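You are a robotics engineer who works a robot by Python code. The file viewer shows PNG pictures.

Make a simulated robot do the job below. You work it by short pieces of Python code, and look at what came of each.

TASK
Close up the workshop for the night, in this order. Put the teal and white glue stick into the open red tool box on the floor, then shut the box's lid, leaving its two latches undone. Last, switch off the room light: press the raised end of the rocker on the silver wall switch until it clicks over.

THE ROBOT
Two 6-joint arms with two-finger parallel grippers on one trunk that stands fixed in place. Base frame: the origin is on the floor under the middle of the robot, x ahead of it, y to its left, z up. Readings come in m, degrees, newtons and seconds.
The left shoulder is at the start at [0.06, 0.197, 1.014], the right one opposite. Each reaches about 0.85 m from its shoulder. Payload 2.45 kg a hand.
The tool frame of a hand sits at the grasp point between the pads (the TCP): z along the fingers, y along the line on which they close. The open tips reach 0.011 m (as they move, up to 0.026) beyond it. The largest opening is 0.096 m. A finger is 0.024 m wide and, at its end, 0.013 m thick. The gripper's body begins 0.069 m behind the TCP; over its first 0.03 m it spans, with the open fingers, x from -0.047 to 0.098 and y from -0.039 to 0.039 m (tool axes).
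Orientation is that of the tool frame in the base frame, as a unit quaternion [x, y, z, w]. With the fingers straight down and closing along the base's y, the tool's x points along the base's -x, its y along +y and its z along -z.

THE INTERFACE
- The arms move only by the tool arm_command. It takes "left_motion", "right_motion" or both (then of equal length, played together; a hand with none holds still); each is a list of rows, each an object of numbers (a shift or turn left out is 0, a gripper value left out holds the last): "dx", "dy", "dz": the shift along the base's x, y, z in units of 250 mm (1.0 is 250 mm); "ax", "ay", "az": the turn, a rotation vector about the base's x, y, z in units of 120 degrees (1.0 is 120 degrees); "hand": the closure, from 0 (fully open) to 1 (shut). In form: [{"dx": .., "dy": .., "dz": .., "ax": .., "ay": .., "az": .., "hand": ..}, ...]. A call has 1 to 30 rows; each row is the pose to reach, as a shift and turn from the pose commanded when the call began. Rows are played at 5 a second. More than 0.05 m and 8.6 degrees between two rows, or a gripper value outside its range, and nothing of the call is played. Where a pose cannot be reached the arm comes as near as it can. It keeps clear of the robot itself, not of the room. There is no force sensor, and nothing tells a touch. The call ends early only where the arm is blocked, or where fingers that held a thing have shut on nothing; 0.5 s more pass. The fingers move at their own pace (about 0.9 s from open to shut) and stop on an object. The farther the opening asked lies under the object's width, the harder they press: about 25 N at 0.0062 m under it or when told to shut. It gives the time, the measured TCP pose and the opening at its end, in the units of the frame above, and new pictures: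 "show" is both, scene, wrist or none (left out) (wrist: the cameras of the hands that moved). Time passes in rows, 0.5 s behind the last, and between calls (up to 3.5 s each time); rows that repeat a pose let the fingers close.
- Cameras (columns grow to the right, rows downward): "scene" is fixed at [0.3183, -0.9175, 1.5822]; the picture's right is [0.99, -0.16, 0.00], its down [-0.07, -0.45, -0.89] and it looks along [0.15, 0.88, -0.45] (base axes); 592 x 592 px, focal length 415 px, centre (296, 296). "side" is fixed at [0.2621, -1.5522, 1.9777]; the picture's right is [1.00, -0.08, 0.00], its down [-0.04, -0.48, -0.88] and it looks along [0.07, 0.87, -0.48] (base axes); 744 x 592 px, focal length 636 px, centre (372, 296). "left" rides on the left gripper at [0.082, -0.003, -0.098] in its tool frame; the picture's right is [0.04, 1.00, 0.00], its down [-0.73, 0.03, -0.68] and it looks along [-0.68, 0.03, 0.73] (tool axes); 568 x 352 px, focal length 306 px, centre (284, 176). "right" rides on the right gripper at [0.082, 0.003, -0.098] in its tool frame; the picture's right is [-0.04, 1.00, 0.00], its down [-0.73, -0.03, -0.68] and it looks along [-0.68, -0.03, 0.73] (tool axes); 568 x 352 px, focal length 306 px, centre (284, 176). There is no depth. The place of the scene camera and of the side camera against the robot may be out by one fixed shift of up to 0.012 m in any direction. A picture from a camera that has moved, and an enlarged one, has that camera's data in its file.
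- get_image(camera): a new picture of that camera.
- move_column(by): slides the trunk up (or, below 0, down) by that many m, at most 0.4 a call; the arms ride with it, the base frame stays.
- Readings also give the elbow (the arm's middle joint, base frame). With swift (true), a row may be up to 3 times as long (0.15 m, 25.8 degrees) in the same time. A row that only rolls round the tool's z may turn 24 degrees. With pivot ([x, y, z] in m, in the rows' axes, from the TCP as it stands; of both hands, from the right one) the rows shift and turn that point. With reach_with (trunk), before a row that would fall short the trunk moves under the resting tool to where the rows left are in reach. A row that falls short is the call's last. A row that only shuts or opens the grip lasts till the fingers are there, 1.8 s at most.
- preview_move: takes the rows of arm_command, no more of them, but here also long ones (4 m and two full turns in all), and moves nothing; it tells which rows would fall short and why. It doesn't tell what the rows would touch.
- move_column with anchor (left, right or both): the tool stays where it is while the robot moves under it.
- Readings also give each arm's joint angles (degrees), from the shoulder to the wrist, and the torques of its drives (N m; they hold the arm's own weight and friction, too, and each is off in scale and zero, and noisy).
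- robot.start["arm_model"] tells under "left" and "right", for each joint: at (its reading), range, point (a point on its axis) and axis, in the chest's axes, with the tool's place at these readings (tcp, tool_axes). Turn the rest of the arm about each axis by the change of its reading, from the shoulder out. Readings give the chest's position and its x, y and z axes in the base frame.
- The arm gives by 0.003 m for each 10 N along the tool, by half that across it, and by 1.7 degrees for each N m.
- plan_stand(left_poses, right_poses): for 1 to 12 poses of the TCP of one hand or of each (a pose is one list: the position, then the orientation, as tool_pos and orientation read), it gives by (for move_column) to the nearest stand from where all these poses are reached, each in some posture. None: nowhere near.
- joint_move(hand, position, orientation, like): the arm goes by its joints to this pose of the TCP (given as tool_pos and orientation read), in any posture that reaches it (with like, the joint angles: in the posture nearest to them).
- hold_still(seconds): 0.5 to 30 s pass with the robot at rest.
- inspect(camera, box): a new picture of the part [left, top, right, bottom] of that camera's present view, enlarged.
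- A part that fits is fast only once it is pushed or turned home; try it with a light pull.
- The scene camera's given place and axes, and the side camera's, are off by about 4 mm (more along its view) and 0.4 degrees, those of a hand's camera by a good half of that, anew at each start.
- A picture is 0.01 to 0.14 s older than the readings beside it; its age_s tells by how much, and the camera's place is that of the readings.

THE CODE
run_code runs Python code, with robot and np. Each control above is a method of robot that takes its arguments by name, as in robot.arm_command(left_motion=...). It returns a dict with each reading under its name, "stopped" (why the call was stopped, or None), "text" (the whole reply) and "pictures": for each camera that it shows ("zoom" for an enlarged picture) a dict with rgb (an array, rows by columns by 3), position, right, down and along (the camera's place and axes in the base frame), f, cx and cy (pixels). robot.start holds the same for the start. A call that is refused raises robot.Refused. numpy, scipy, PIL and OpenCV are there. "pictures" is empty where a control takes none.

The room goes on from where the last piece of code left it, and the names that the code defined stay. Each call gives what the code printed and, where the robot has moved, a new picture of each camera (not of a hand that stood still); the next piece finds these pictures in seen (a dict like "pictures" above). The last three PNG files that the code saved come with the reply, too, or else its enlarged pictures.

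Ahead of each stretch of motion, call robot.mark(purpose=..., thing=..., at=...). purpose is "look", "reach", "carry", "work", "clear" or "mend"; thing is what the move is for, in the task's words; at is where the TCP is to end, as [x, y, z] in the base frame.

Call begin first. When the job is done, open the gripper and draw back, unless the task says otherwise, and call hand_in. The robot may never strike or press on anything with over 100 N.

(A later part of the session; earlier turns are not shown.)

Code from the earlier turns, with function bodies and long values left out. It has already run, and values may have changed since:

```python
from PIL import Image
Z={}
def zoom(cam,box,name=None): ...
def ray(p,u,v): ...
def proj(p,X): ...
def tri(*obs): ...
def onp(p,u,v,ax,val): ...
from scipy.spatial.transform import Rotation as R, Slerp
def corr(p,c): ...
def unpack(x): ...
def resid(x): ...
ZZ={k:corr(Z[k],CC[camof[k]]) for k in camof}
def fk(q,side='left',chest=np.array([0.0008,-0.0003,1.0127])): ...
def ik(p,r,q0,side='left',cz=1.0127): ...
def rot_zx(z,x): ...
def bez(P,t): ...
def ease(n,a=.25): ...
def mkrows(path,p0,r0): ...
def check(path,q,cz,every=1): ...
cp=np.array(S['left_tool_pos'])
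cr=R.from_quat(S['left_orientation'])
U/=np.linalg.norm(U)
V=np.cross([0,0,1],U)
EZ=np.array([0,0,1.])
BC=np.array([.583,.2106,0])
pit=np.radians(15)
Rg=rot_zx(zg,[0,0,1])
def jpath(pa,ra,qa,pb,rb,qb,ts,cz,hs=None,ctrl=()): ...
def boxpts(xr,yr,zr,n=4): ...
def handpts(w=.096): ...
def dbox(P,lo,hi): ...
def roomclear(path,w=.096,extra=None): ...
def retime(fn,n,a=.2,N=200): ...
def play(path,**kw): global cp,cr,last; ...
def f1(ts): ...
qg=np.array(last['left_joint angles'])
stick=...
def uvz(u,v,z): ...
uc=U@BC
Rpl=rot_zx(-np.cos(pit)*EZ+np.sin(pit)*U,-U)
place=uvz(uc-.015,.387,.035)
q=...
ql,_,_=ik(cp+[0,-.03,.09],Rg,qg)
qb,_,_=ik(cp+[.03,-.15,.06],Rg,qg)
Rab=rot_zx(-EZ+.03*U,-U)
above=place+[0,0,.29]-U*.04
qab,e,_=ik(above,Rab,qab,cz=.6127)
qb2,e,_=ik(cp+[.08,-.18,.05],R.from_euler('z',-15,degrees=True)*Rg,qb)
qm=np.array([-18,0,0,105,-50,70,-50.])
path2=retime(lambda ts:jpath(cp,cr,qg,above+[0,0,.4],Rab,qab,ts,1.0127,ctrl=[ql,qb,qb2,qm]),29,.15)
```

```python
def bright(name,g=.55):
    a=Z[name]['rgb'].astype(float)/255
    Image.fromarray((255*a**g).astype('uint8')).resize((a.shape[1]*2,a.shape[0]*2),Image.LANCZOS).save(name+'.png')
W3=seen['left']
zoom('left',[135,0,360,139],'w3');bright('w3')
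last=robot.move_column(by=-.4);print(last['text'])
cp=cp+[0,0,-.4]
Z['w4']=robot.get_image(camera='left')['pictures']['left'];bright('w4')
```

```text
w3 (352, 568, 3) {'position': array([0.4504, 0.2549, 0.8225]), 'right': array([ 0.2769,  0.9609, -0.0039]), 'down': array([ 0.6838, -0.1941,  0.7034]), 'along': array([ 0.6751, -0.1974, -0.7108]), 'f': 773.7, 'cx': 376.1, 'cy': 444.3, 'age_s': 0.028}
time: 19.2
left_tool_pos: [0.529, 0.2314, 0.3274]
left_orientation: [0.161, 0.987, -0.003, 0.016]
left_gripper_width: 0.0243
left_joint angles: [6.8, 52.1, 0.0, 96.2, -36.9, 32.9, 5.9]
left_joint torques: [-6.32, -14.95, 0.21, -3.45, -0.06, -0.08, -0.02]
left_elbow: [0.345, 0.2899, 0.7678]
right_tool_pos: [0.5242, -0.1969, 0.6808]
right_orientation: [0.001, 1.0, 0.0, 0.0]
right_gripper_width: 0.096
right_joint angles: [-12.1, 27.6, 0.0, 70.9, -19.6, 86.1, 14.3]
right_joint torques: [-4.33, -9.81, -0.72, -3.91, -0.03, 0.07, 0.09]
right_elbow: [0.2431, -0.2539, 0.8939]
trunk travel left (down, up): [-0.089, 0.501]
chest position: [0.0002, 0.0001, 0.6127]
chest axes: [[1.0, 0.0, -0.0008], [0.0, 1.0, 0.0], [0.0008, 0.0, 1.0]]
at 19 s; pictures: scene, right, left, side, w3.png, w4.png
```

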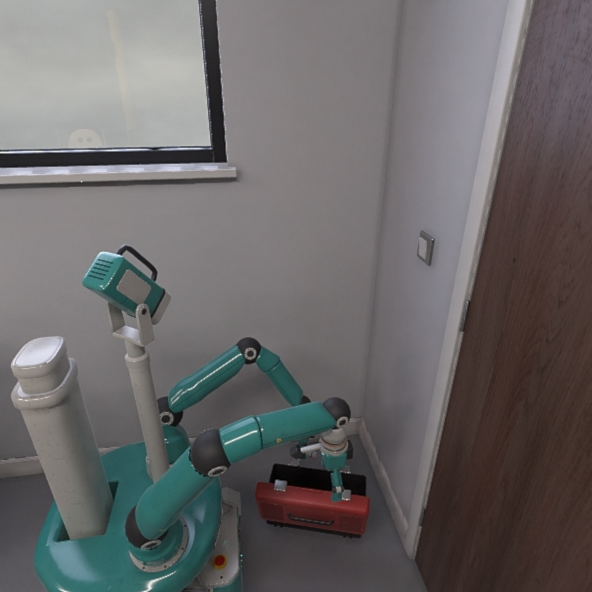

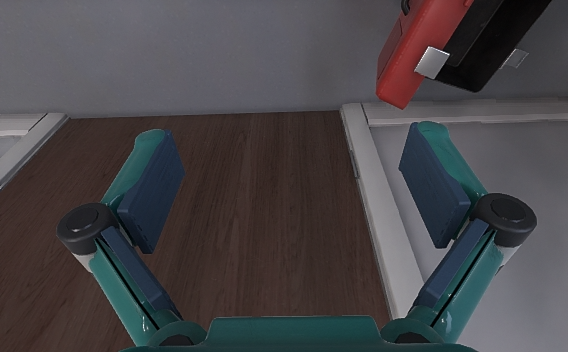

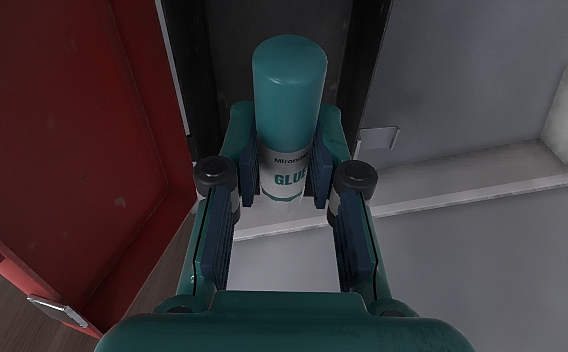

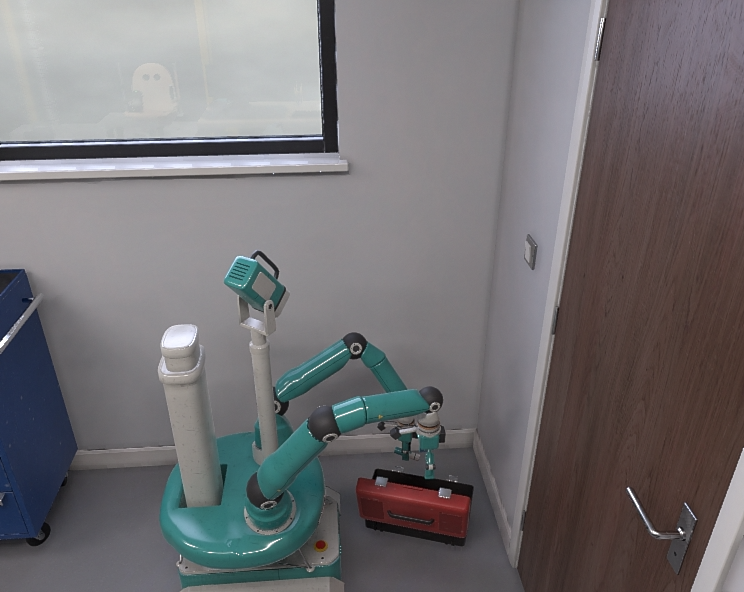

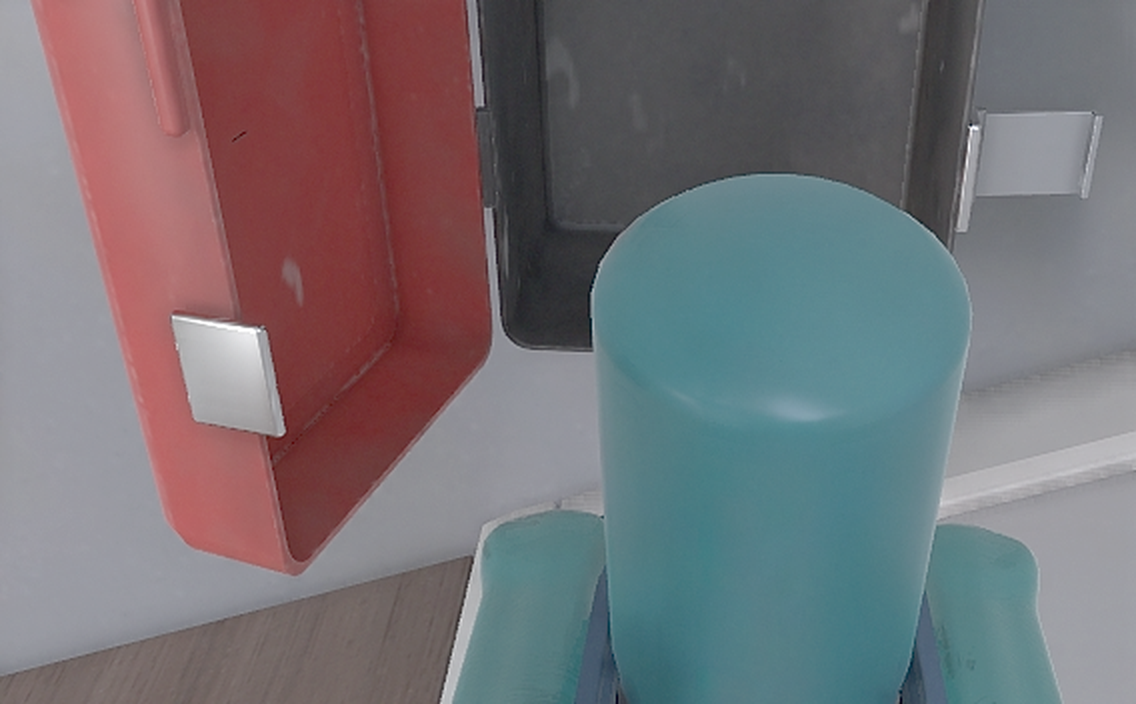

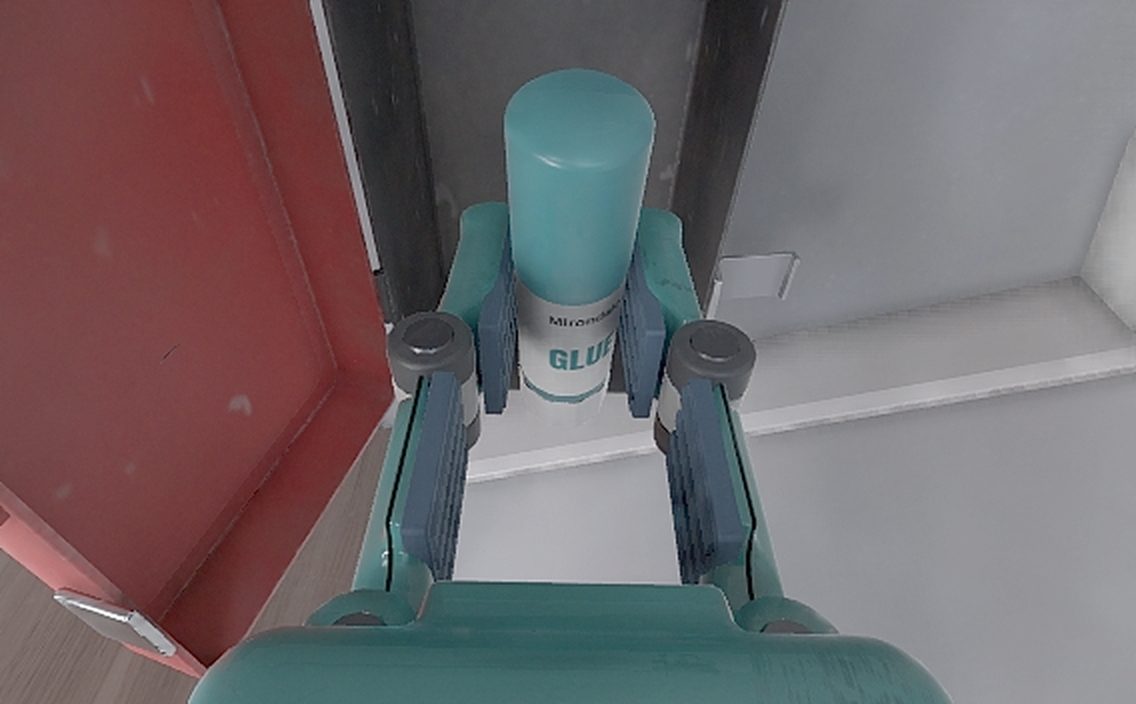

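```python
Z['r4']=seen['right']
def B(X):
    X=np.array(X[0] if isinstance(X,tuple) else X);return np.array([X@U-uc,X@V,X[2]]).round(4)
def t34(a,b,*more):
    t=tri((Z['w3'],a[0]/2,a[1]/2),(Z['w4'],b[0]/2,b[1]/2),*more);return B(t),t[1]
print('floor spot',t34((908,22),(666,174)),t34((908,22),(666,174),(ZZ['b3'],408,48)))
print('lid spot',t34((291,270),(240,403)))
print('lid scratch',t34((239,136),(171,352)))
print('lid inner corner',t34((398,338),(338,368)))
print('plate',t34((172,314),(54,594)),t34((264,327),(137,614)),t34((285,434),(175,651)))
print('latch tip',t34((1102,114),(799,257)),t34((1088,197),(786,299)))
print('latch hinge',t34((973,124),(717,280)))
print('hinge',t34((480,107),(378,271)),t34((489,207),(389,323)))
print('room corner',tri((Z['w4'],1081/2,277/2),(W3,452,46)))
for nm,p in [('lid rim corner',(297,572)),('lid top corner',(185,542)),('lid top edge',(110,285)),('lid top edge',(35,0)),('lid rim',(182,0)),('lid rim',(228,270)),('lip',(172,132))]:
    print(nm,B(onp(Z['w3'],p[0]/2,p[1]/2,2,.319 if 'rim' in nm else .325 if 'lip' in nm else .303)))
for nm,p in [('front rim',(785,0)),('front rim',(725,240)),('back rim',(325,0)),('back rim',(378,250))]:
    print(nm,B(onp(Z['w4'],p[0]/2,p[1]/2,2,.12)))
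for nm,k,u,v,z in [('lid L rim','b1',53,221,.319),('lid L rim','b2',91,172,.319),('lid L top','b1',43,275,.303),('lid L top','b2',80,225,.303),('lid R rim','b1',527,288,.319),('plateL','b1',130,212,.332),('plateL','b2',176,166,.332),('latL','b1',184,146,.121),('latL tip','b1',198,122,.092),('rimL','b1',99,221,.12)]:
    print(nm,B(onp(ZZ[k],u,v,2,z)))
zoom('right',[350,0,560,130],'r4z');bright('r4z')
```

```text
floor spot (array([0.0828, 0.4642, 0.0058]), array([0.0004, 0.0004])) (array([0.0814, 0.4643, 0.0086]), array([0.0006, 0.0011, 0.0014]))
lid spot (array([0.1342, 0.2045, 0.1941]), array([0.001, 0.001]))
lid scratch (array([0.0759, 0.1982, 0.2119]), array([0.0004, 0.0004]))
lid inner corner (array([0.2063, 0.221 , 0.0978]), array([0.0018, 0.0018]))
plate (array([0.0939, 0.1989, 0.3235]), array([0., 0.])) (array([0.0946, 0.2314, 0.3299]), array([0.001, 0.001])) (array([0.1325, 0.2309, 0.3299]), array([0., 0.]))
latch tip (array([0.094 , 0.5459, 0.0892]), array([0.0011, 0.0011])) (array([0.1293, 0.5467, 0.0903]), array([0.0007, 0.0007]))
latch hinge (array([0.089 , 0.4842, 0.1236]), array([0.0009, 0.0009]))
hinge (array([0.0909, 0.2757, 0.1235]), array([0.0004, 0.0004])) (array([0.1315, 0.2763, 0.1258]), array([0.0001, 0.0001]))
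room corner (array([ 0.8896,  0.5909, -0.0042]), array([0.0006, 0.0006]))
lid rim corner [0.1962 0.2222 0.319 ]
lid top corner [0.195 0.176 0.303]
lid top edge [0.0941 0.1723 0.303 ]
lid top edge [0.0068 0.1716 0.303 ]
lid rim [0.0005 0.2211 0.319 ]
lid rim [0.0802 0.2189 0.319 ]
lip [0.0354 0.2121 0.325 ]
front rim [-0.064   0.4819  0.12  ]
front rim [0.0625 0.4829 0.12  ]
back rim [-0.056   0.2782  0.12  ]
back rim [0.078  0.2776 0.12  ]
lid L rim [-0.1987  0.2236  0.319 ]
lid L rim [-0.2     0.2238  0.319 ]
lid L top [-0.1981  0.1837  0.303 ]
lid L top [-0.1984  0.1834  0.303 ]
lid R rim [0.1966 0.2221 0.319 ]
plateL [-0.1339  0.2323  0.332 ]
plateL [-0.134   0.2327  0.332 ]
latL [-0.1348  0.4878  0.121 ]
latL tip [-0.1302  0.5459  0.092 ]
rimL [-0.2014  0.3867  0.12  ]
r4z (352, 568, 3) {'position': array([ 0.4418, -0.1947,  0.7783]), 'right': array([ 4.100e-02,  9.992e-01, -1.000e-04]), 'down': array([ 0.7339, -0.0301,  0.6785]), 'along': array([ 0.6779, -0.0278, -0.7346]), 'f': 828.9, 'cx': -178.5, 'cy': 476.0, 'age_s': 0.022}
at 19 s; pictures: r4z.png
```

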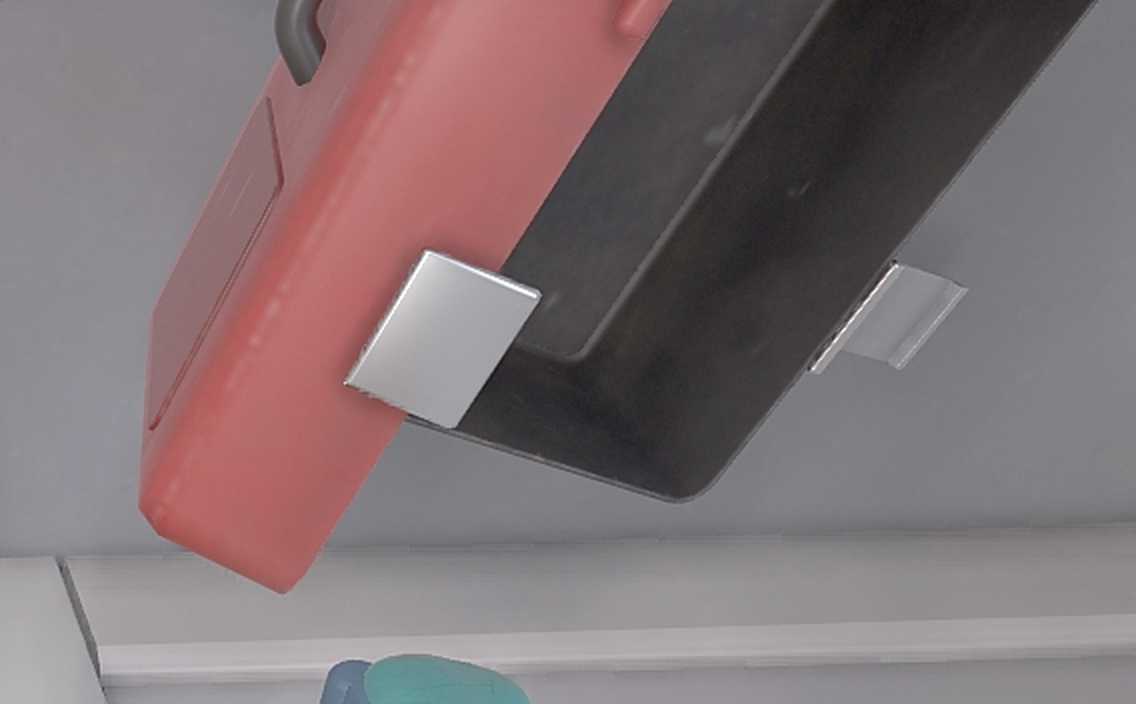

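```python
cp=np.array(last['left_tool_pos']);cr=R.from_quat(last['left_orientation']);qn=np.array(last['left_joint angles'])
place=uvz(uc-.015,.383,.034)
print('lowest stick',(Rpl.apply(stick)+place)[:,2].min(),'hand',(Rpl.apply(handpts(.025))+place)[:,2].min())
sl=Slerp([0,1],R.concatenate([cr,Rpl]))
ts=1-(1-ease(13,.3))**1.25
path3=[(bez([cp,place+[0,0,.15],place],t),sl(t),None) for t in ts]
check(path3,qn,.6127,3)
HP=np.array([B(x) for x in Rpl.apply(handpts(.055))+place]);print(HP.min(0),HP.max(0))
pv=robot.preview_move(left_motion=mkrows(path3,cp,cr))['text'];print(pv)
if 'every row' in pv: play(path3)
```

```text
lowest stick 0.009999999999999985 hand 0.006762690537478376
0 [0.53  0.231 0.322] [  7.  53.  96. -38.  32.   6.] 0.0 el [0.35 0.29 0.76] wr [0.52 0.23 0.54]
3 [0.548 0.223 0.249] [ 10.  64.  90. -45.  24.  12.] 0.0 el [0.37 0.29 0.7 ] wr [0.53 0.23 0.47]
6 [0.563 0.217 0.142] [ 14.  80.  77. -57.  16.  19.] 0.0 el [0.39 0.28 0.61] wr [0.53 0.23 0.36]
9 [0.568 0.214 0.057] [ 18.  95.  60. -56.  12.  15.] 0.0 el [0.37 0.27 0.52] wr [0.52 0.23 0.27]
12 [0.568 0.214 0.034] [ 19. 100.  54. -52.  12.   9.] 0.0 el [0.37 0.27 0.49] wr [0.51 0.23 0.25]
[-0.1509  0.3325  0.0105] [0.0125 0.4335 0.2007]
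rows 13 max step [0.038 1.662]
every row is in reach
rows 13 max step [0.038 1.662]
time: 22.2
left_tool_pos: [0.5692, 0.2131, 0.0326]
left_orientation: [0.155, 0.98, -0.018, 0.126]
left_gripper_width: 0.0243
left_joint angles: [18.8, 99.7, 0.0, 54.1, -52.0, 12.4, 10.4]
left_joint torques: [-6.71, -15.53, 0.21, -3.24, -0.09, -0.41, 0.01]
left_elbow: [0.3661, 0.2638, 0.4886]
right_tool_pos: [0.5243, -0.1969, 0.6803]
right_orientation: [0.001, 1.0, 0.0, -0.001]
right_gripper_width: 0.096
right_joint angles: [-12.1, 27.7, 0.0, 71.0, -19.6, 86.0, 14.3]
right_joint torques: [-4.62, -9.77, -0.71, -4.15, 0.02, 0.2, 0.06]
right_elbow: [0.2431, -0.2539, 0.8939]
left joints allow a turn about the tool's z of: [180.0, -160.0]
trunk travel left (down, up): [-0.089, 0.501]
chest position: [0.0002, 0.0001, 0.6127]
chest axes: [[1.0, 0.0, -0.0008], [0.0, 1.0, 0.0], [0.0008, 0.0, 1.0]]
aim [0.5685 0.2144 0.034 ] [ 0.159  0.979 -0.021  0.129]
at 22 s; pictures: scene, left, side
```

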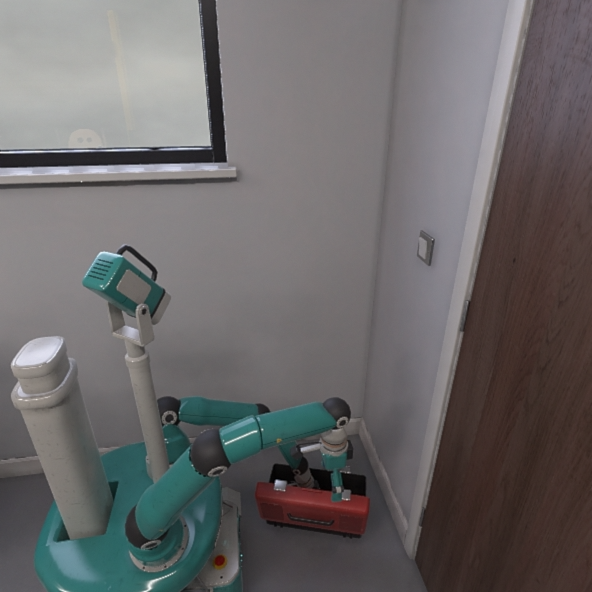

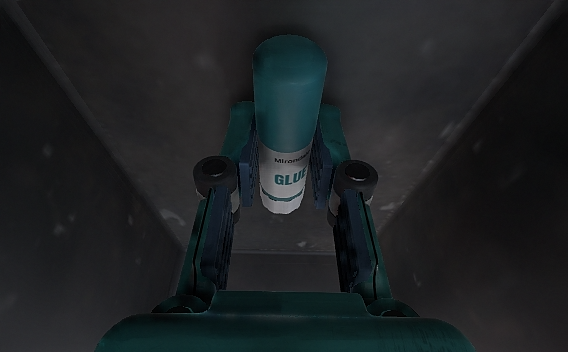

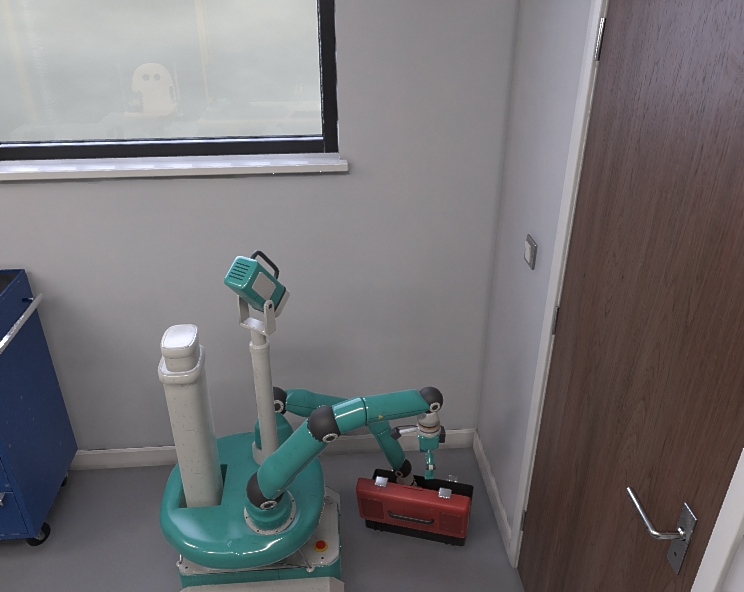

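```python
HG=np.array([.276,.124]);L=.205;T=.052
def av(th):th=np.radians(th);return np.array([np.cos(th),np.sin(th)]),np.array([-np.sin(th),np.cos(th)])
def zy(ph):ph=np.radians(ph);return np.array([-np.sin(ph),-np.cos(ph)]),np.array([np.cos(ph),-np.sin(ph)])
from scipy.interpolate import PchipInterpolator as PC
# thv: lid angle at which its rim edge would lie on the front pad; ph: hand tilt; d: depth of that edge behind the tip
KT=np.array([2.,10,25,55,80,99.5])
PH=PC(KT,[47,44,35,12,-6,-17]);DP=PC(KT,[.002,.019,.028,.030,.032,.032])
def cage(thv,w=.096):
    a,n=av(thv);z,y=zy(PH(thv));A=HG+L*a
    return A-w/2*y+(DP(thv)-.011)*z,float(PH(thv))
def fing(c,ph,s,w=.096):
    z,y=zy(ph)
    P=[c+s*(w/2+o)*y+t*z for o in(0,.013) for t in np.linspace(.011,-.034,24)]
    P+=[c+s*(w/2+o)*y+.011*z for o in np.linspace(0,.013,6)]
    P+=[c+s*(w/2-.028*t)*y+(-.034-.035*t)*z for t in np.linspace(0,1,12)]
    return np.array(P)
def hit(P,th):
    a,n=av(th);x=(P-HG)@a;y=(P-HG)@n
    return (x>0)&(x<L)&(y>0)&(y<T)
for thv in [99.5,90,80,70,60,50,40,30,20,15,10,6,4,2]:
    c,ph=cage(thv);F=fing(c,ph,1);Bk=fing(c,ph,-1)
    hi=next((t for t in np.arange(thv-5,130,.25) if hit(Bk,t).any()),None)
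    a,n=av(hi or 0)
    print(thv,c.round(3),round(ph),'back finger meets lid at',hi,'a',((Bk-HG)@a)[hit(Bk,hi or 0)].round(3)[:1],'tip a',round((Bk[0]-HG)@a,3),'front tip',F[0].round(3),'clear of box',round(dbox(F,[.278,0],[.484,.123]),4))
UL=-.167;psi=np.radians(8)
def lidpose(c,ph):
    z,y=zy(ph);z3=(V*z[0]+EZ*z[1])*np.cos(psi)+U*np.sin(psi)
    return uvz(uc+UL,c[0],c[1]),rot_zx(z3,-U)
qn=np.array(last['left_joint angles'])
c0,ph0=cage(99.5);pl0,rl0=lidpose(c0,ph0);plpre=lidpose(c0-.06*zy(ph0)[0],ph0)[0]
sl=Slerp([0,1],R.concatenate([cr,rl0]))
path4=retime(lambda ts:[(bez([cp,cp+[0,0,.25],uvz(uc-.09,.37,.45),plpre+[0,0,.07]+.02*V,plpre],t),sl(np.clip((t-.15)/.8,0,1)**2*(3-2*np.clip((t-.15)/.8,0,1))),.45 if t<.2 else 0) for t in ts],18)
ql0=check(path4,qn,.6127)
check([(*lidpose(*cage(t)),0) for t in [99.5,90,80,70,60,50,40,30,20,10,2]],ql0,.6127)
print(robot.preview_move(left_motion=mkrows(path4,cp,cr))['text'])
```

```text
99.5 [0.202 0.292] -17 back finger meets lid at 112.0 a [0.202] tip a 0.177 front tip [0.252 0.296] clear of box 0.1746
90 [0.233 0.299] -12 back finger meets lid at 102.5 a [0.169] tip a 0.169 front tip [0.283 0.298] clear of box 0.1747
80 [0.266 0.3  ] -6 back finger meets lid at 91.75 a [0.162] tip a 0.162 front tip [0.315 0.294] clear of box 0.1711
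70 [0.298 0.297] 1 back finger meets lid at 81.0 a [0.156] tip a 0.156 front tip [0.346 0.285] clear of box 0.162
60 [0.328 0.289] 8 back finger meets lid at 70.25 a [0.153] tip a 0.153 front tip [0.374 0.271] clear of box 0.1465
50 [0.356 0.276] 16 back finger meets lid at 59.5 a [0.149] tip a 0.149 front tip [0.4   0.252] clear of box 0.1259
40 [0.382 0.258] 24 back finger meets lid at 48.75 a [0.146] tip a 0.146 front tip [0.421 0.229] clear of box 0.1008
30 [0.403 0.237] 32 back finger meets lid at 38.0 a [0.143] tip a 0.143 front tip [0.439 0.202] clear of box 0.0724
20 [0.421 0.212] 38 back finger meets lid at 26.75 a [0.139] tip a 0.139 front tip [0.452 0.173] clear of box 0.0423
15 [0.43 0.2 ] 41 back finger meets lid at 21.5 a [0.139] tip a 0.139 front tip [0.459 0.16 ] clear of box 0.0279
10 [0.438 0.187] 44 back finger meets lid at 16.25 a [0.14] tip a 0.14 front tip [0.465 0.146] clear of box 0.0139
6 [0.445 0.179] 46 back finger meets lid at 12.5 a [0.143] tip a 0.143 front tip [0.471 0.137] clear of box 0.0046
4 [0.45  0.176] 46 back finger meets lid at 11.0 a [0.146] tip a 0.146 front tip [0.475 0.133] clear of box 0.0009
2 [0.455 0.172] 47 back finger meets lid at 9.75 a [0.149] tip a 0.149 front tip [0.479 0.13 ] clear of box 0.0013
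0 [0.568 0.214 0.039] [ 19.  98.  56. -54.  11.  12.] 0.0 el [0.37 0.27 0.5 ] wr [0.51 0.23 0.25]
1 [0.568 0.214 0.056] [ 19.  95.  61. -61.  11.  19.] 0.0 el [0.37 0.27 0.52] wr [0.51 0.23 0.27]
2 [0.567 0.214 0.083] [ 17.  90.  68. -70.  10.  29.] 0.0 el [0.38 0.28 0.55] wr [0.51 0.23 0.3 ]
3 [0.565 0.215 0.12 ] [ 16.  83.  77. -78.  10.  40.] 0.0 el [0.38 0.29 0.59] wr [0.51 0.23 0.33]
4 [0.561 0.214 0.158] [ 15.  77.  84. -83.  11.  46.] 0.0 el [0.38 0.29 0.63] wr [0.51 0.23 0.37]
5 [0.554 0.213 0.197] [ 13.  70.  91. -85.  11.  50.] 0.0 el [0.38 0.29 0.66] wr [0.5  0.23 0.41]
6 [0.546 0.211 0.235] [ 11.  64.  98. -86.  12.  52.] 0.0 el [0.37 0.29 0.7 ] wr [0.49 0.23 0.45]
7 [0.534 0.208 0.271] [  9.  58. 104. -85.  14.  53.] 0.0 el [0.36 0.29 0.74] wr [0.48 0.22 0.49]
8 [0.52  0.202 0.306] [  6.  52. 110. -85.  16.  55.] 0.0 el [0.34 0.29 0.77] wr [0.47 0.21 0.52]
9 [0.502 0.194 0.338] [  3.  47. 115. -84.  19.  57.] 0.0 el [0.33 0.28 0.8 ] wr [0.45 0.19 0.55]
10 [0.481 0.182 0.365] [ -2.  43. 121. -84.  22.  61.] 0.0 el [0.31 0.27 0.83] wr [0.43 0.17 0.58]
11 [0.456 0.166 0.385] [ -7.  40. 126. -84.  26.  66.] 0.0 el [0.3  0.25 0.85] wr [0.4  0.15 0.6 ]
12 [0.43  0.146 0.396] [-13.  38. 130. -84.  30.  73.] 0.0 el [0.29 0.23 0.86] wr [0.38 0.12 0.61]
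13 [0.403 0.122 0.396] [-20.  40. 133. -84.  33.  80.] 0.0 el [0.29 0.2  0.86] wr [0.35 0.08 0.61]
14 [0.38  0.099 0.385] [-26.  44. 135. -85.  35.  89.] 0.0 el [0.29 0.17 0.86] wr [0.33 0.05 0.6 ]
15 [0.367 0.083 0.368] [-29.  48. 135. -88.  36.  96.] 0.0 el [0.3  0.14 0.84] wr [0.32 0.03 0.58]
16 [0.362 0.076 0.355] [-30.  51. 134. -90.  35. 100.] 0.0 el [0.31 0.13 0.83] wr [0.31 0.02 0.56]
17 [0.362 0.074 0.349] [-30.  52. 134. -92.  36. 101.] 0.0 el [0.31 0.12 0.83] wr [0.31 0.02 0.56]
0 [0.367 0.091 0.292] [ -23.   62.  132. -108.   38.  113.] 0.0 el [0.35 0.13 0.77] wr [0.32 0.04 0.5 ]
1 [0.377 0.12  0.299] [ -14.   57.  134. -115.   34.  110.] 0.0 el [0.35 0.18 0.78] wr [0.33 0.09 0.51]
2 [0.387 0.151 0.3  ] [  -4.   52.  134. -120.   27.  105.] 0.0 el [0.35 0.24 0.79] wr [0.35 0.14 0.52]
3 [0.397 0.182 0.297] [   6.   49.  131. -121.   18.   95.] 0.0 el [0.34 0.29 0.79] wr [0.37 0.19 0.52]
4 [0.407 0.21  0.289] [ 15.  48. 126. -99.   8.  65.] 0.0 el [0.32 0.33 0.77] wr [0.39 0.25 0.51]
5 [0.416 0.237 0.276] [ 23.  50. 118.  -9.   9. -32.] 0.0 el [0.32 0.36 0.75] wr [0.41 0.3  0.49]
6 [0.424 0.261 0.258] [ 29.  54. 108.  13.  21. -58.] 0.0 el [0.31 0.39 0.72] wr [0.42 0.36 0.46]
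7 [0.431 0.282 0.237] [ 34.  60.  96.  17.  34. -65.] 0.0 el [0.31 0.41 0.68] wr [0.44 0.4  0.42]
8 [0.436 0.299 0.212] [ 38.  67.  83.  17.  46. -67.] 0.0 el [0.31 0.42 0.64] wr [0.45 0.44 0.38]
9 [0.442 0.314 0.187] [ 41.  76.  68.  17.  58. -67.] 0.0 el [0.31 0.42 0.59] wr [0.46 0.47 0.34]
10 [0.447 0.33  0.172] [ 43.  82.  55.  17.  67. -67.] 0.0 el [0.31 0.42 0.55] wr [0.47 0.49 0.32]
rows 18 max step [0.039 2.889]
every row is in reach
at 22 s; pictures: scene, side
```

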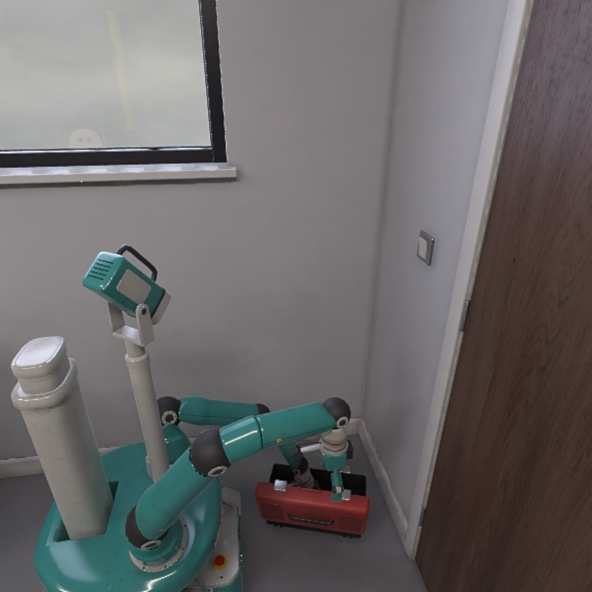

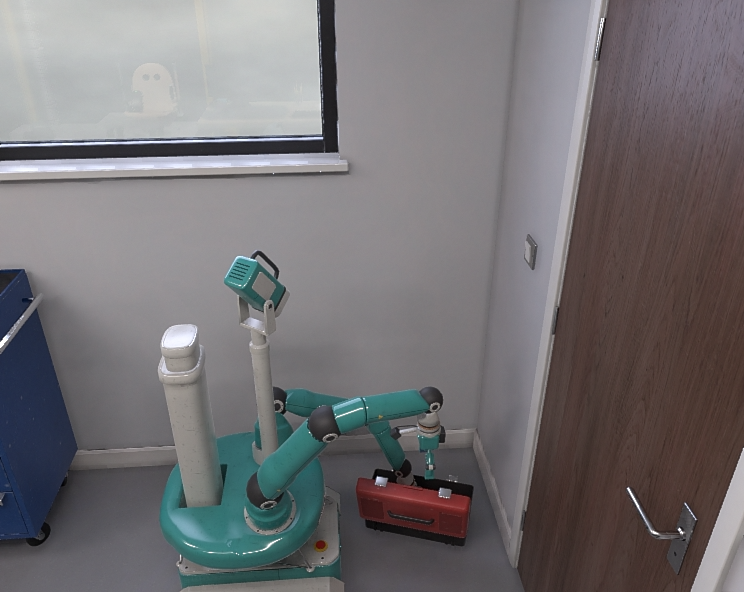

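```python
up=uvz(uc-.05,.378,.20);Rup=rot_zx(-EZ+.08*U,-U)
sl=Slerp([0,1],R.concatenate([cr,Rup]))
path=[(cp,cr,.62),(cp+[0,0,.002],cr,.45)]+[(bez([cp+[0,0,.002],cp+[0,0,.11],up],t),sl(t**1.5),.45) for t in ease(7,.3)]
robot.mark(purpose='clear',thing='teal and white glue stick',at=[float(v) for v in up])
play(path);
```

```text
rows 9 max step [0.038 2.669]
time: 25.2
left_tool_pos: [0.5351, 0.2217, 0.1999]
left_orientation: [0.156, 0.987, -0.008, 0.037]
left_gripper_width: 0.0531
left_joint angles: [11.5, 70.1, 0.0, 87.4, -51.1, 22.3, 17.5]
left_joint torques: [-7.0, -15.48, 0.28, -2.9, 0.05, 0.03, -0.03]
left_elbow: [0.3807, 0.2852, 0.6685]
right_tool_pos: [0.5241, -0.1964, 0.6805]
right_orientation: [0.001, 1.0, 0.0, -0.001]
right_gripper_width: 0.096
right_joint angles: [-12.1, 27.7, 0.0, 71.0, -19.6, 86.0, 14.3]
right_joint torques: [-4.69, -9.99, -0.73, -3.83, 0.02, 0.11, 0.04]
right_elbow: [0.2431, -0.2539, 0.8939]
left joints allow a turn about the tool's z of: [190.0, -150.0]
trunk travel left (down, up): [-0.089, 0.501]
chest position: [0.0001, 0.0001, 0.6127]
chest axes: [[1.0, 0.0, -0.0007], [0.0, 1.0, 0.0001], [0.0007, -0.0001, 1.0]]
aim [0.5337 0.2207 0.2   ] [ 0.16   0.986 -0.006  0.039]
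at 25 s; pictures: scene, left, side
```

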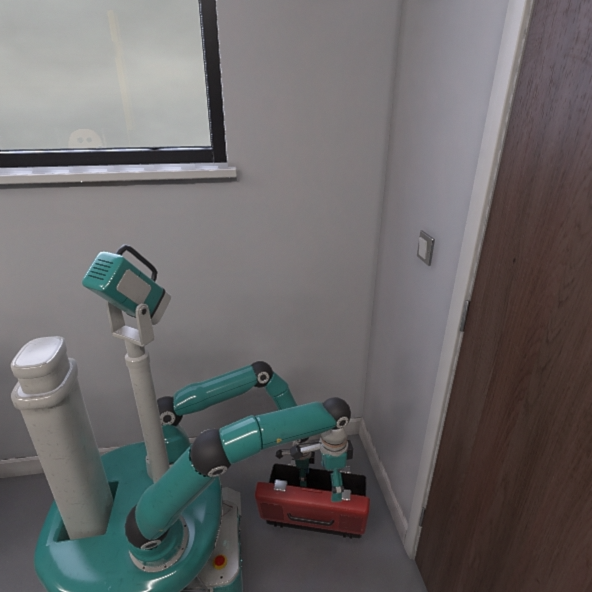

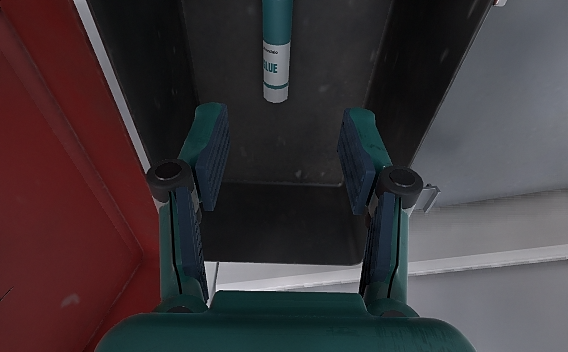

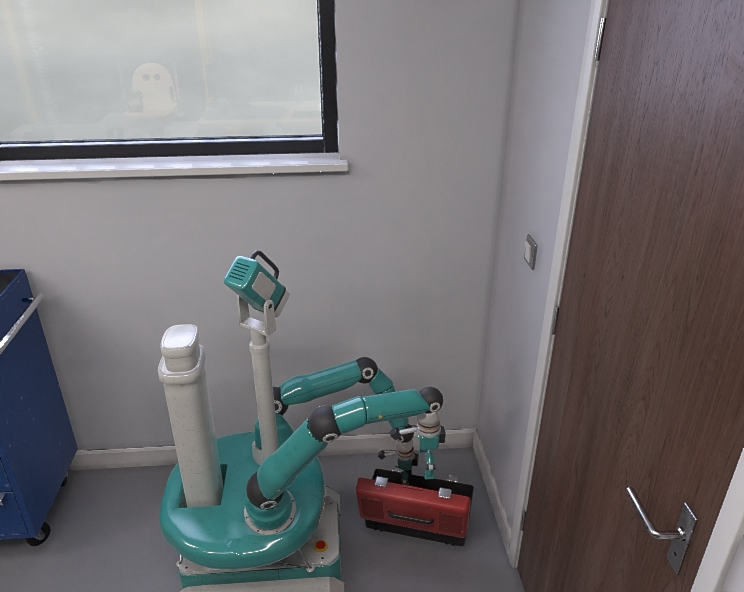

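```python
PSI=PC([2,25,55,99.5],[5,-1,-8,-2])
def lidpose(c,ph,ps):
    z,y=zy(ph);ps=np.radians(ps);z3=(V*z[0]+EZ*z[1])*np.cos(ps)+U*np.sin(ps)
    return uvz(uc+UL,c[0],c[1]),rot_zx(z3,-U)
def lidclear(path,th=105.7,w=.096):
    a,n=av(th);o=[]
    for p,r,h in path:
        P=r.apply(handpts(w))+p;Q=np.c_[P@V,P[:,2]]-HG;X=np.c_[P@U-uc,Q@a,Q@n];Y=np.c_[P@U-uc,P@V,P[:,2]]
        o.append(min(dbox(X,[-.201,0,0],[.201,L,T]),dbox(X,[-.135,L,-.012],[.135,L+.009,.025]),dbox(Y,[-.202,.278,0],[.202,.484,.123]),dbox(Y,[-.135,.48,.085],[-.088,.55,.125])))
    return np.round(o,3)
qn=np.array(last['left_joint angles'])
c0,ph0=cage(99.5);pl0,rl0=lidpose(c0,ph0,PSI(99.5));zl=rl0.apply([0,0,1]);plpre=pl0-.05*zl
sl=Slerp([0,1],R.concatenate([cr,rl0]))
sm=lambda t:np.clip(t,0,1)**2*(3-2*np.clip(t,0,1))
path4=retime(lambda ts:[(bez([cp,cp+[0,0,.10]-.03*U,uvz(uc-.14,.33,.42),pl0-.125*zl,plpre],t),sl(sm(t/.9)),0) for t in ts],13,.25)
print(lidclear(path4))
ql0=check(path4,qn,.6127)
check([(*lidpose(*cage(t),PSI(t)),0) for t in [99.5,90,80,70,60,50,40,30,20,10,2]],ql0,.6127)
print(robot.preview_move(left_motion=mkrows(path4+[(*lidpose(*cage(t),PSI(t)),0) for t in [99.5,90,80,70,60,50,40,30,20,10,2]],cp,cr))['text'])
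```

```text
[0.057 0.061 0.065 0.059 0.046 0.037 0.018 0.024 0.037 0.045 0.038 0.025
 0.022]
0 [0.532 0.221 0.206] [ 11.  69.  89. -53.  22.  19.] 0.0 el [0.38 0.29 0.67] wr [0.52 0.23 0.43]
1 [0.526 0.222 0.223] [ 11.  66.  92. -54.  22.  21.] 0.0 el [0.38 0.29 0.69] wr [0.51 0.23 0.44]
2 [0.516 0.222 0.25 ] [ 10.  61.  98. -56.  22.  24.] 0.0 el [0.37 0.29 0.72] wr [0.5  0.22 0.47]
3 [0.5   0.217 0.284] [  7.  56. 104. -59.  24.  30.] 0.0 el [0.35 0.29 0.75] wr [0.48 0.21 0.5 ]
4 [0.482 0.207 0.314] [  4.  51. 111. -62.  26.  36.] 0.0 el [0.34 0.28 0.78] wr [0.47 0.2  0.54]
5 [0.463 0.193 0.341] [ -1.  47. 116. -64.  29.  42.] 0.0 el [0.33 0.26 0.81] wr [0.45 0.17 0.56]
6 [0.442 0.174 0.363] [ -6.  44. 120. -65.  32.  48.] 0.0 el [0.32 0.24 0.83] wr [0.43 0.14 0.58]
7 [0.421 0.15  0.379] [-13.  43. 124. -65.  35.  54.] 0.0 el [0.31 0.22 0.84] wr [0.41 0.11 0.6 ]
8 [0.399 0.123 0.386] [-19.  44. 126. -63.  38.  60.] 0.0 el [0.3  0.19 0.85] wr [0.39 0.07 0.6 ]
9 [0.379 0.094 0.382] [-26.  47. 126. -62.  39.  66.] 0.0 el [0.3  0.16 0.85] wr [0.37 0.03 0.59]
10 [0.366 0.077 0.363] [-29.  51. 126. -63.  38.  72.] 0.0 el [0.31 0.13 0.83] wr [0.35 0.01 0.57]
11 [0.364 0.075 0.346] [-28.  54. 126. -67.  37.  76.] 0.0 el [0.32 0.13 0.82] wr [0.35 0.01 0.56]
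12 [0.364 0.077 0.34 ] [-28.  55. 125. -69.  37.  77.] 0.0 el [0.32 0.13 0.81] wr [0.35 0.01 0.55]
0 [0.367 0.091 0.292] [-22.  62. 124. -81.  36.  87.] 0.0 el [0.35 0.13 0.77] wr [0.35 0.03 0.5 ]
1 [0.377 0.12  0.299] [-15.  58. 124. -76.  33.  73.] 0.0 el [0.35 0.18 0.78] wr [0.38 0.07 0.51]
2 [0.387 0.151 0.3  ] [ -6.  54. 122. -68.  29.  56.] 0.0 el [0.35 0.22 0.78] wr [0.4  0.12 0.52]
3 [0.397 0.182 0.297] [  2.  52. 119. -55.  27.  34.] 0.0 el [0.35 0.27 0.78] wr [0.43 0.18 0.52]
4 [0.407 0.21  0.289] [ 10.  52. 113. -37.  27.   8.] 0.0 el [0.34 0.3  0.76] wr [0.45 0.23 0.51]
5 [0.416 0.237 0.276] [ 17.  54. 106. -21.  31. -16.] 0.0 el [0.34 0.34 0.74] wr [0.46 0.28 0.49]
6 [0.424 0.261 0.258] [ 24.  58.  98.  -7.  36. -36.] 0.0 el [0.34 0.37 0.71] wr [0.47 0.34 0.46]
7 [0.431 0.282 0.237] [ 31.  63.  88.   3.  44. -50.] 0.0 el [0.33 0.39 0.67] wr [0.48 0.39 0.43]
8 [0.436 0.299 0.212] [ 35.  70.  77.   9.  53. -58.] 0.0 el [0.33 0.4  0.63] wr [0.48 0.43 0.39]
9 [0.442 0.314 0.187] [ 39.  77.  64.  12.  62. -63.] 0.0 el [0.32 0.41 0.58] wr [0.48 0.46 0.35]
10 [0.447 0.33  0.172] [ 42.  83.  52.  14.  70. -64.] 0.0 el [0.31 0.41 0.54] wr [0.48 0.49 0.32]
rows 24 max step [0.05  8.294]
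every row is in reach
at 25 s; pictures: scene, side
```

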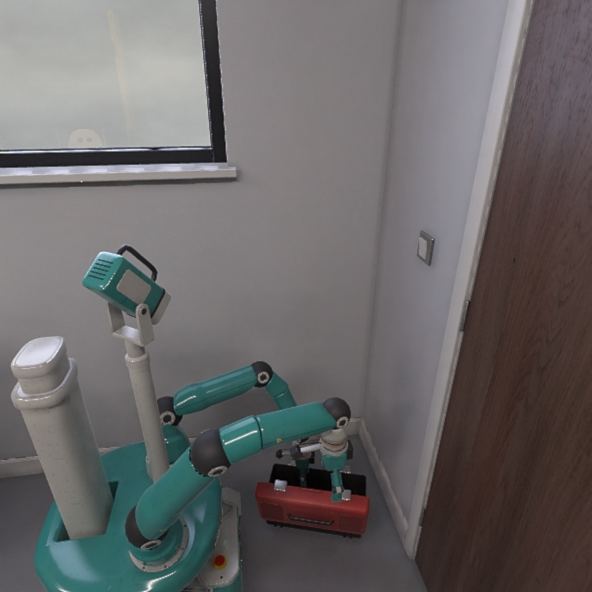

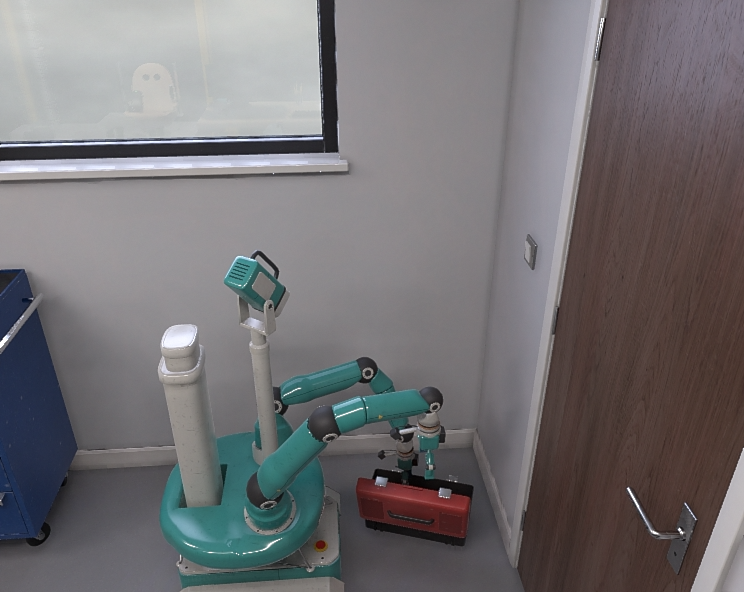

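```python
path4=retime(lambda ts:[(bez([cp,cp+[0,0,.11]-.03*U,uvz(uc-.14,.35,.44),pl0-.15*zl-.012*V,pl0-.07*zl,pl0],t),sl(sm(t/.8)),0) for t in ts],16,.25)
cl=lidclear(path4);print(cl)
pv=robot.preview_move(left_motion=mkrows(path4,cp,cr))['text'];print(pv)
if cl.min()>.012 and 'every row' in pv:
    robot.mark(purpose='reach',thing="red tool box's lid",at=[float(v) for v in pl0])
    play(path4)
```

```text
[0.057 0.06  0.065 0.068 0.058 0.049 0.037 0.026 0.036 0.047 0.048 0.037
 0.021 0.022 0.02  0.02 ]
rows 16 max step [0.036 2.677]
every row is in reach
rows 16 max step [0.036 2.677]
time: 28.8
left_tool_pos: [0.3698, 0.0906, 0.2915]
left_orientation: [0.154, 0.977, 0.148, 0.005]
left_gripper_width: 0.0961
left_joint angles: [-22.5, 61.9, 0.0, 123.3, -79.8, 35.8, 85.6]
left_joint torques: [-5.08, -12.55, 0.25, -0.95, -0.06, 0.48, 0.01]
left_elbow: [0.3457, 0.1284, 0.7738]
right_tool_pos: [0.524, -0.1964, 0.6807]
right_orientation: [0.001, 1.0, 0.0, -0.001]
right_gripper_width: 0.096
right_joint angles: [-12.1, 27.7, 0.0, 71.0, -19.6, 86.0, 14.3]
right_joint torques: [-4.68, -9.48, -0.65, -4.28, 0.03, 0.18, 0.05]
right_elbow: [0.2431, -0.2539, 0.8939]
left joints allow a turn about the tool's z of: [250.0, -80.0]
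trunk travel left (down, up): [-0.089, 0.501]
chest position: [0.0001, 0.0001, 0.6128]
chest axes: [[1.0, 0.0, -0.0006], [0.0, 1.0, 0.0], [0.0006, 0.0, 1.0]]
aim [0.3672 0.0911 0.2921] [0.156 0.977 0.149 0.007]
at 29 s; pictures: scene, left, side
```

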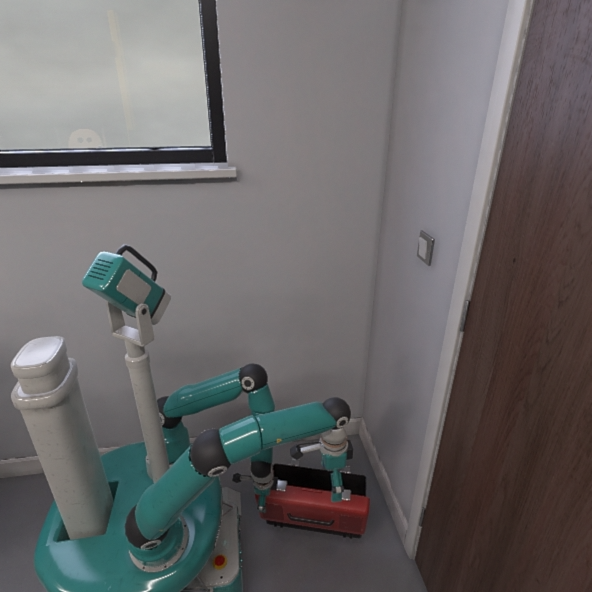

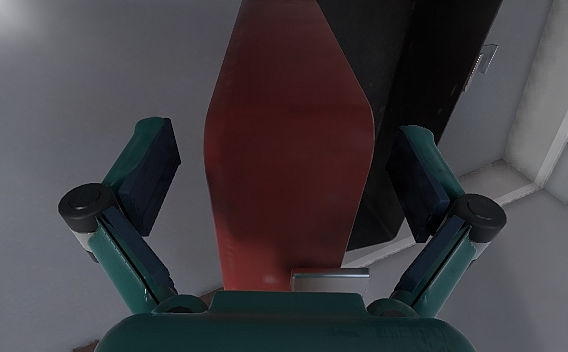

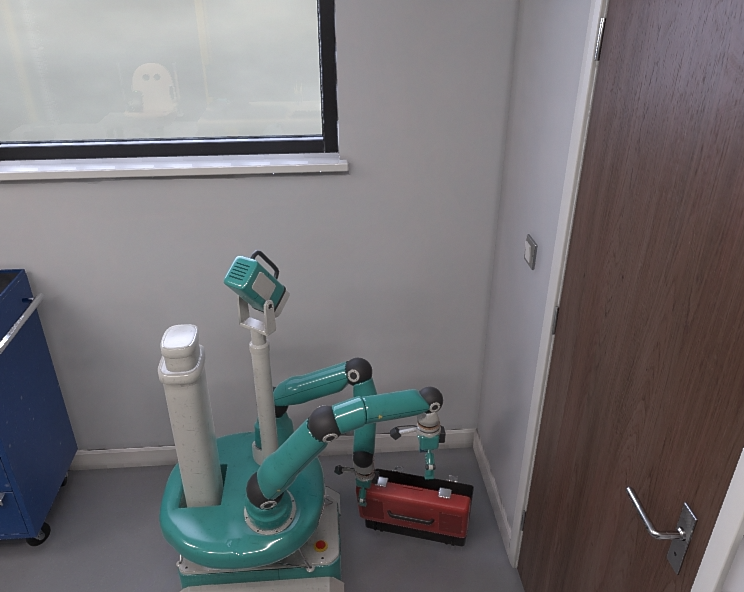

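```python
W5=seen['left']
def lidpt(u,a_,n_,th):
    a,n=av(th);q=HG+a*a_+n*n_;return uvz(uc+u,q[0],q[1])
print([proj(W5,lidpt(*k,105.7)).round(0) for k in[(-.196,L-.004,0),(-.196,L-.004,T),(-.134,L+.007,-.01),(-.134,L+.007,.023)]])
thend=11.
path5=[(*lidpose(*cage(t),PSI(t)),0) for t in 99.5+(thend-99.5)*ease(20,.2)]
pv=robot.preview_move(left_motion=mkrows(path5,cp,cr))['text'];print(pv)
if 'every row' in pv:
    robot.mark(purpose='work',thing="red tool box's lid",at=[float(v) for v in uvz(uc+UL,.467,.179)])
    play(path5)
    zoom('side',[340,420,500,550],'b5')
```

```text
[array([374., 122.]), array([201., 118.]), array([370., 269.]), array([289., 269.])]
rows 20 max step [0.018 4.677]
every row is in reach
rows 20 max step [0.018 4.677]
time: 33.2
left_tool_pos: [0.4416, 0.3118, 0.1893]
left_orientation: [0.139, 0.918, -0.37, -0.04]
left_gripper_width: 0.0961
left_joint angles: [38.7, 76.4, 0.0, 65.0, 12.3, 61.6, -62.1]
left_joint torques: [-6.6, -16.15, 0.1, -2.58, 0.64, 1.3, 0.0]
left_elbow: [0.3215, 0.4077, 0.5831]
right_tool_pos: [0.5242, -0.1963, 0.6806]
right_orientation: [0.001, 1.0, 0.0, -0.001]
right_gripper_width: 0.096
right_joint angles: [-12.1, 27.7, 0.0, 71.0, -19.6, 86.0, 14.3]
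right_joint torques: [-4.65, -9.48, -0.65, -4.13, 0.01, 0.16, 0.06]
right_elbow: [0.2431, -0.2539, 0.8939]
left joints allow a turn about the tool's z of: [110.0, -230.0]
trunk travel left (down, up): [-0.089, 0.501]
chest position: [0.0002, 0.0002, 0.6127]
chest axes: [[1.0, 0.0, -0.0008], [0.0, 1.0, -0.0001], [0.0008, 0.0001, 1.0]]
aim [0.4411 0.3129 0.1897] [ 0.14   0.918 -0.369 -0.039]
b5 (592, 744, 3) {'position': array([ 0.2621, -1.5522,  1.9777]), 'right': array([ 0.9966, -0.0821,  0.    ]), 'down': array([-0.0397, -0.4819, -0.8753]), 'along': array([ 0.0718,  0.8724, -0.4835]), 'f': 2894.8, 'cx': 153.4, 'cy': -564.7, 'age_s': 0.021}
at 33 s; pictures: scene, left, side, b5.png
```

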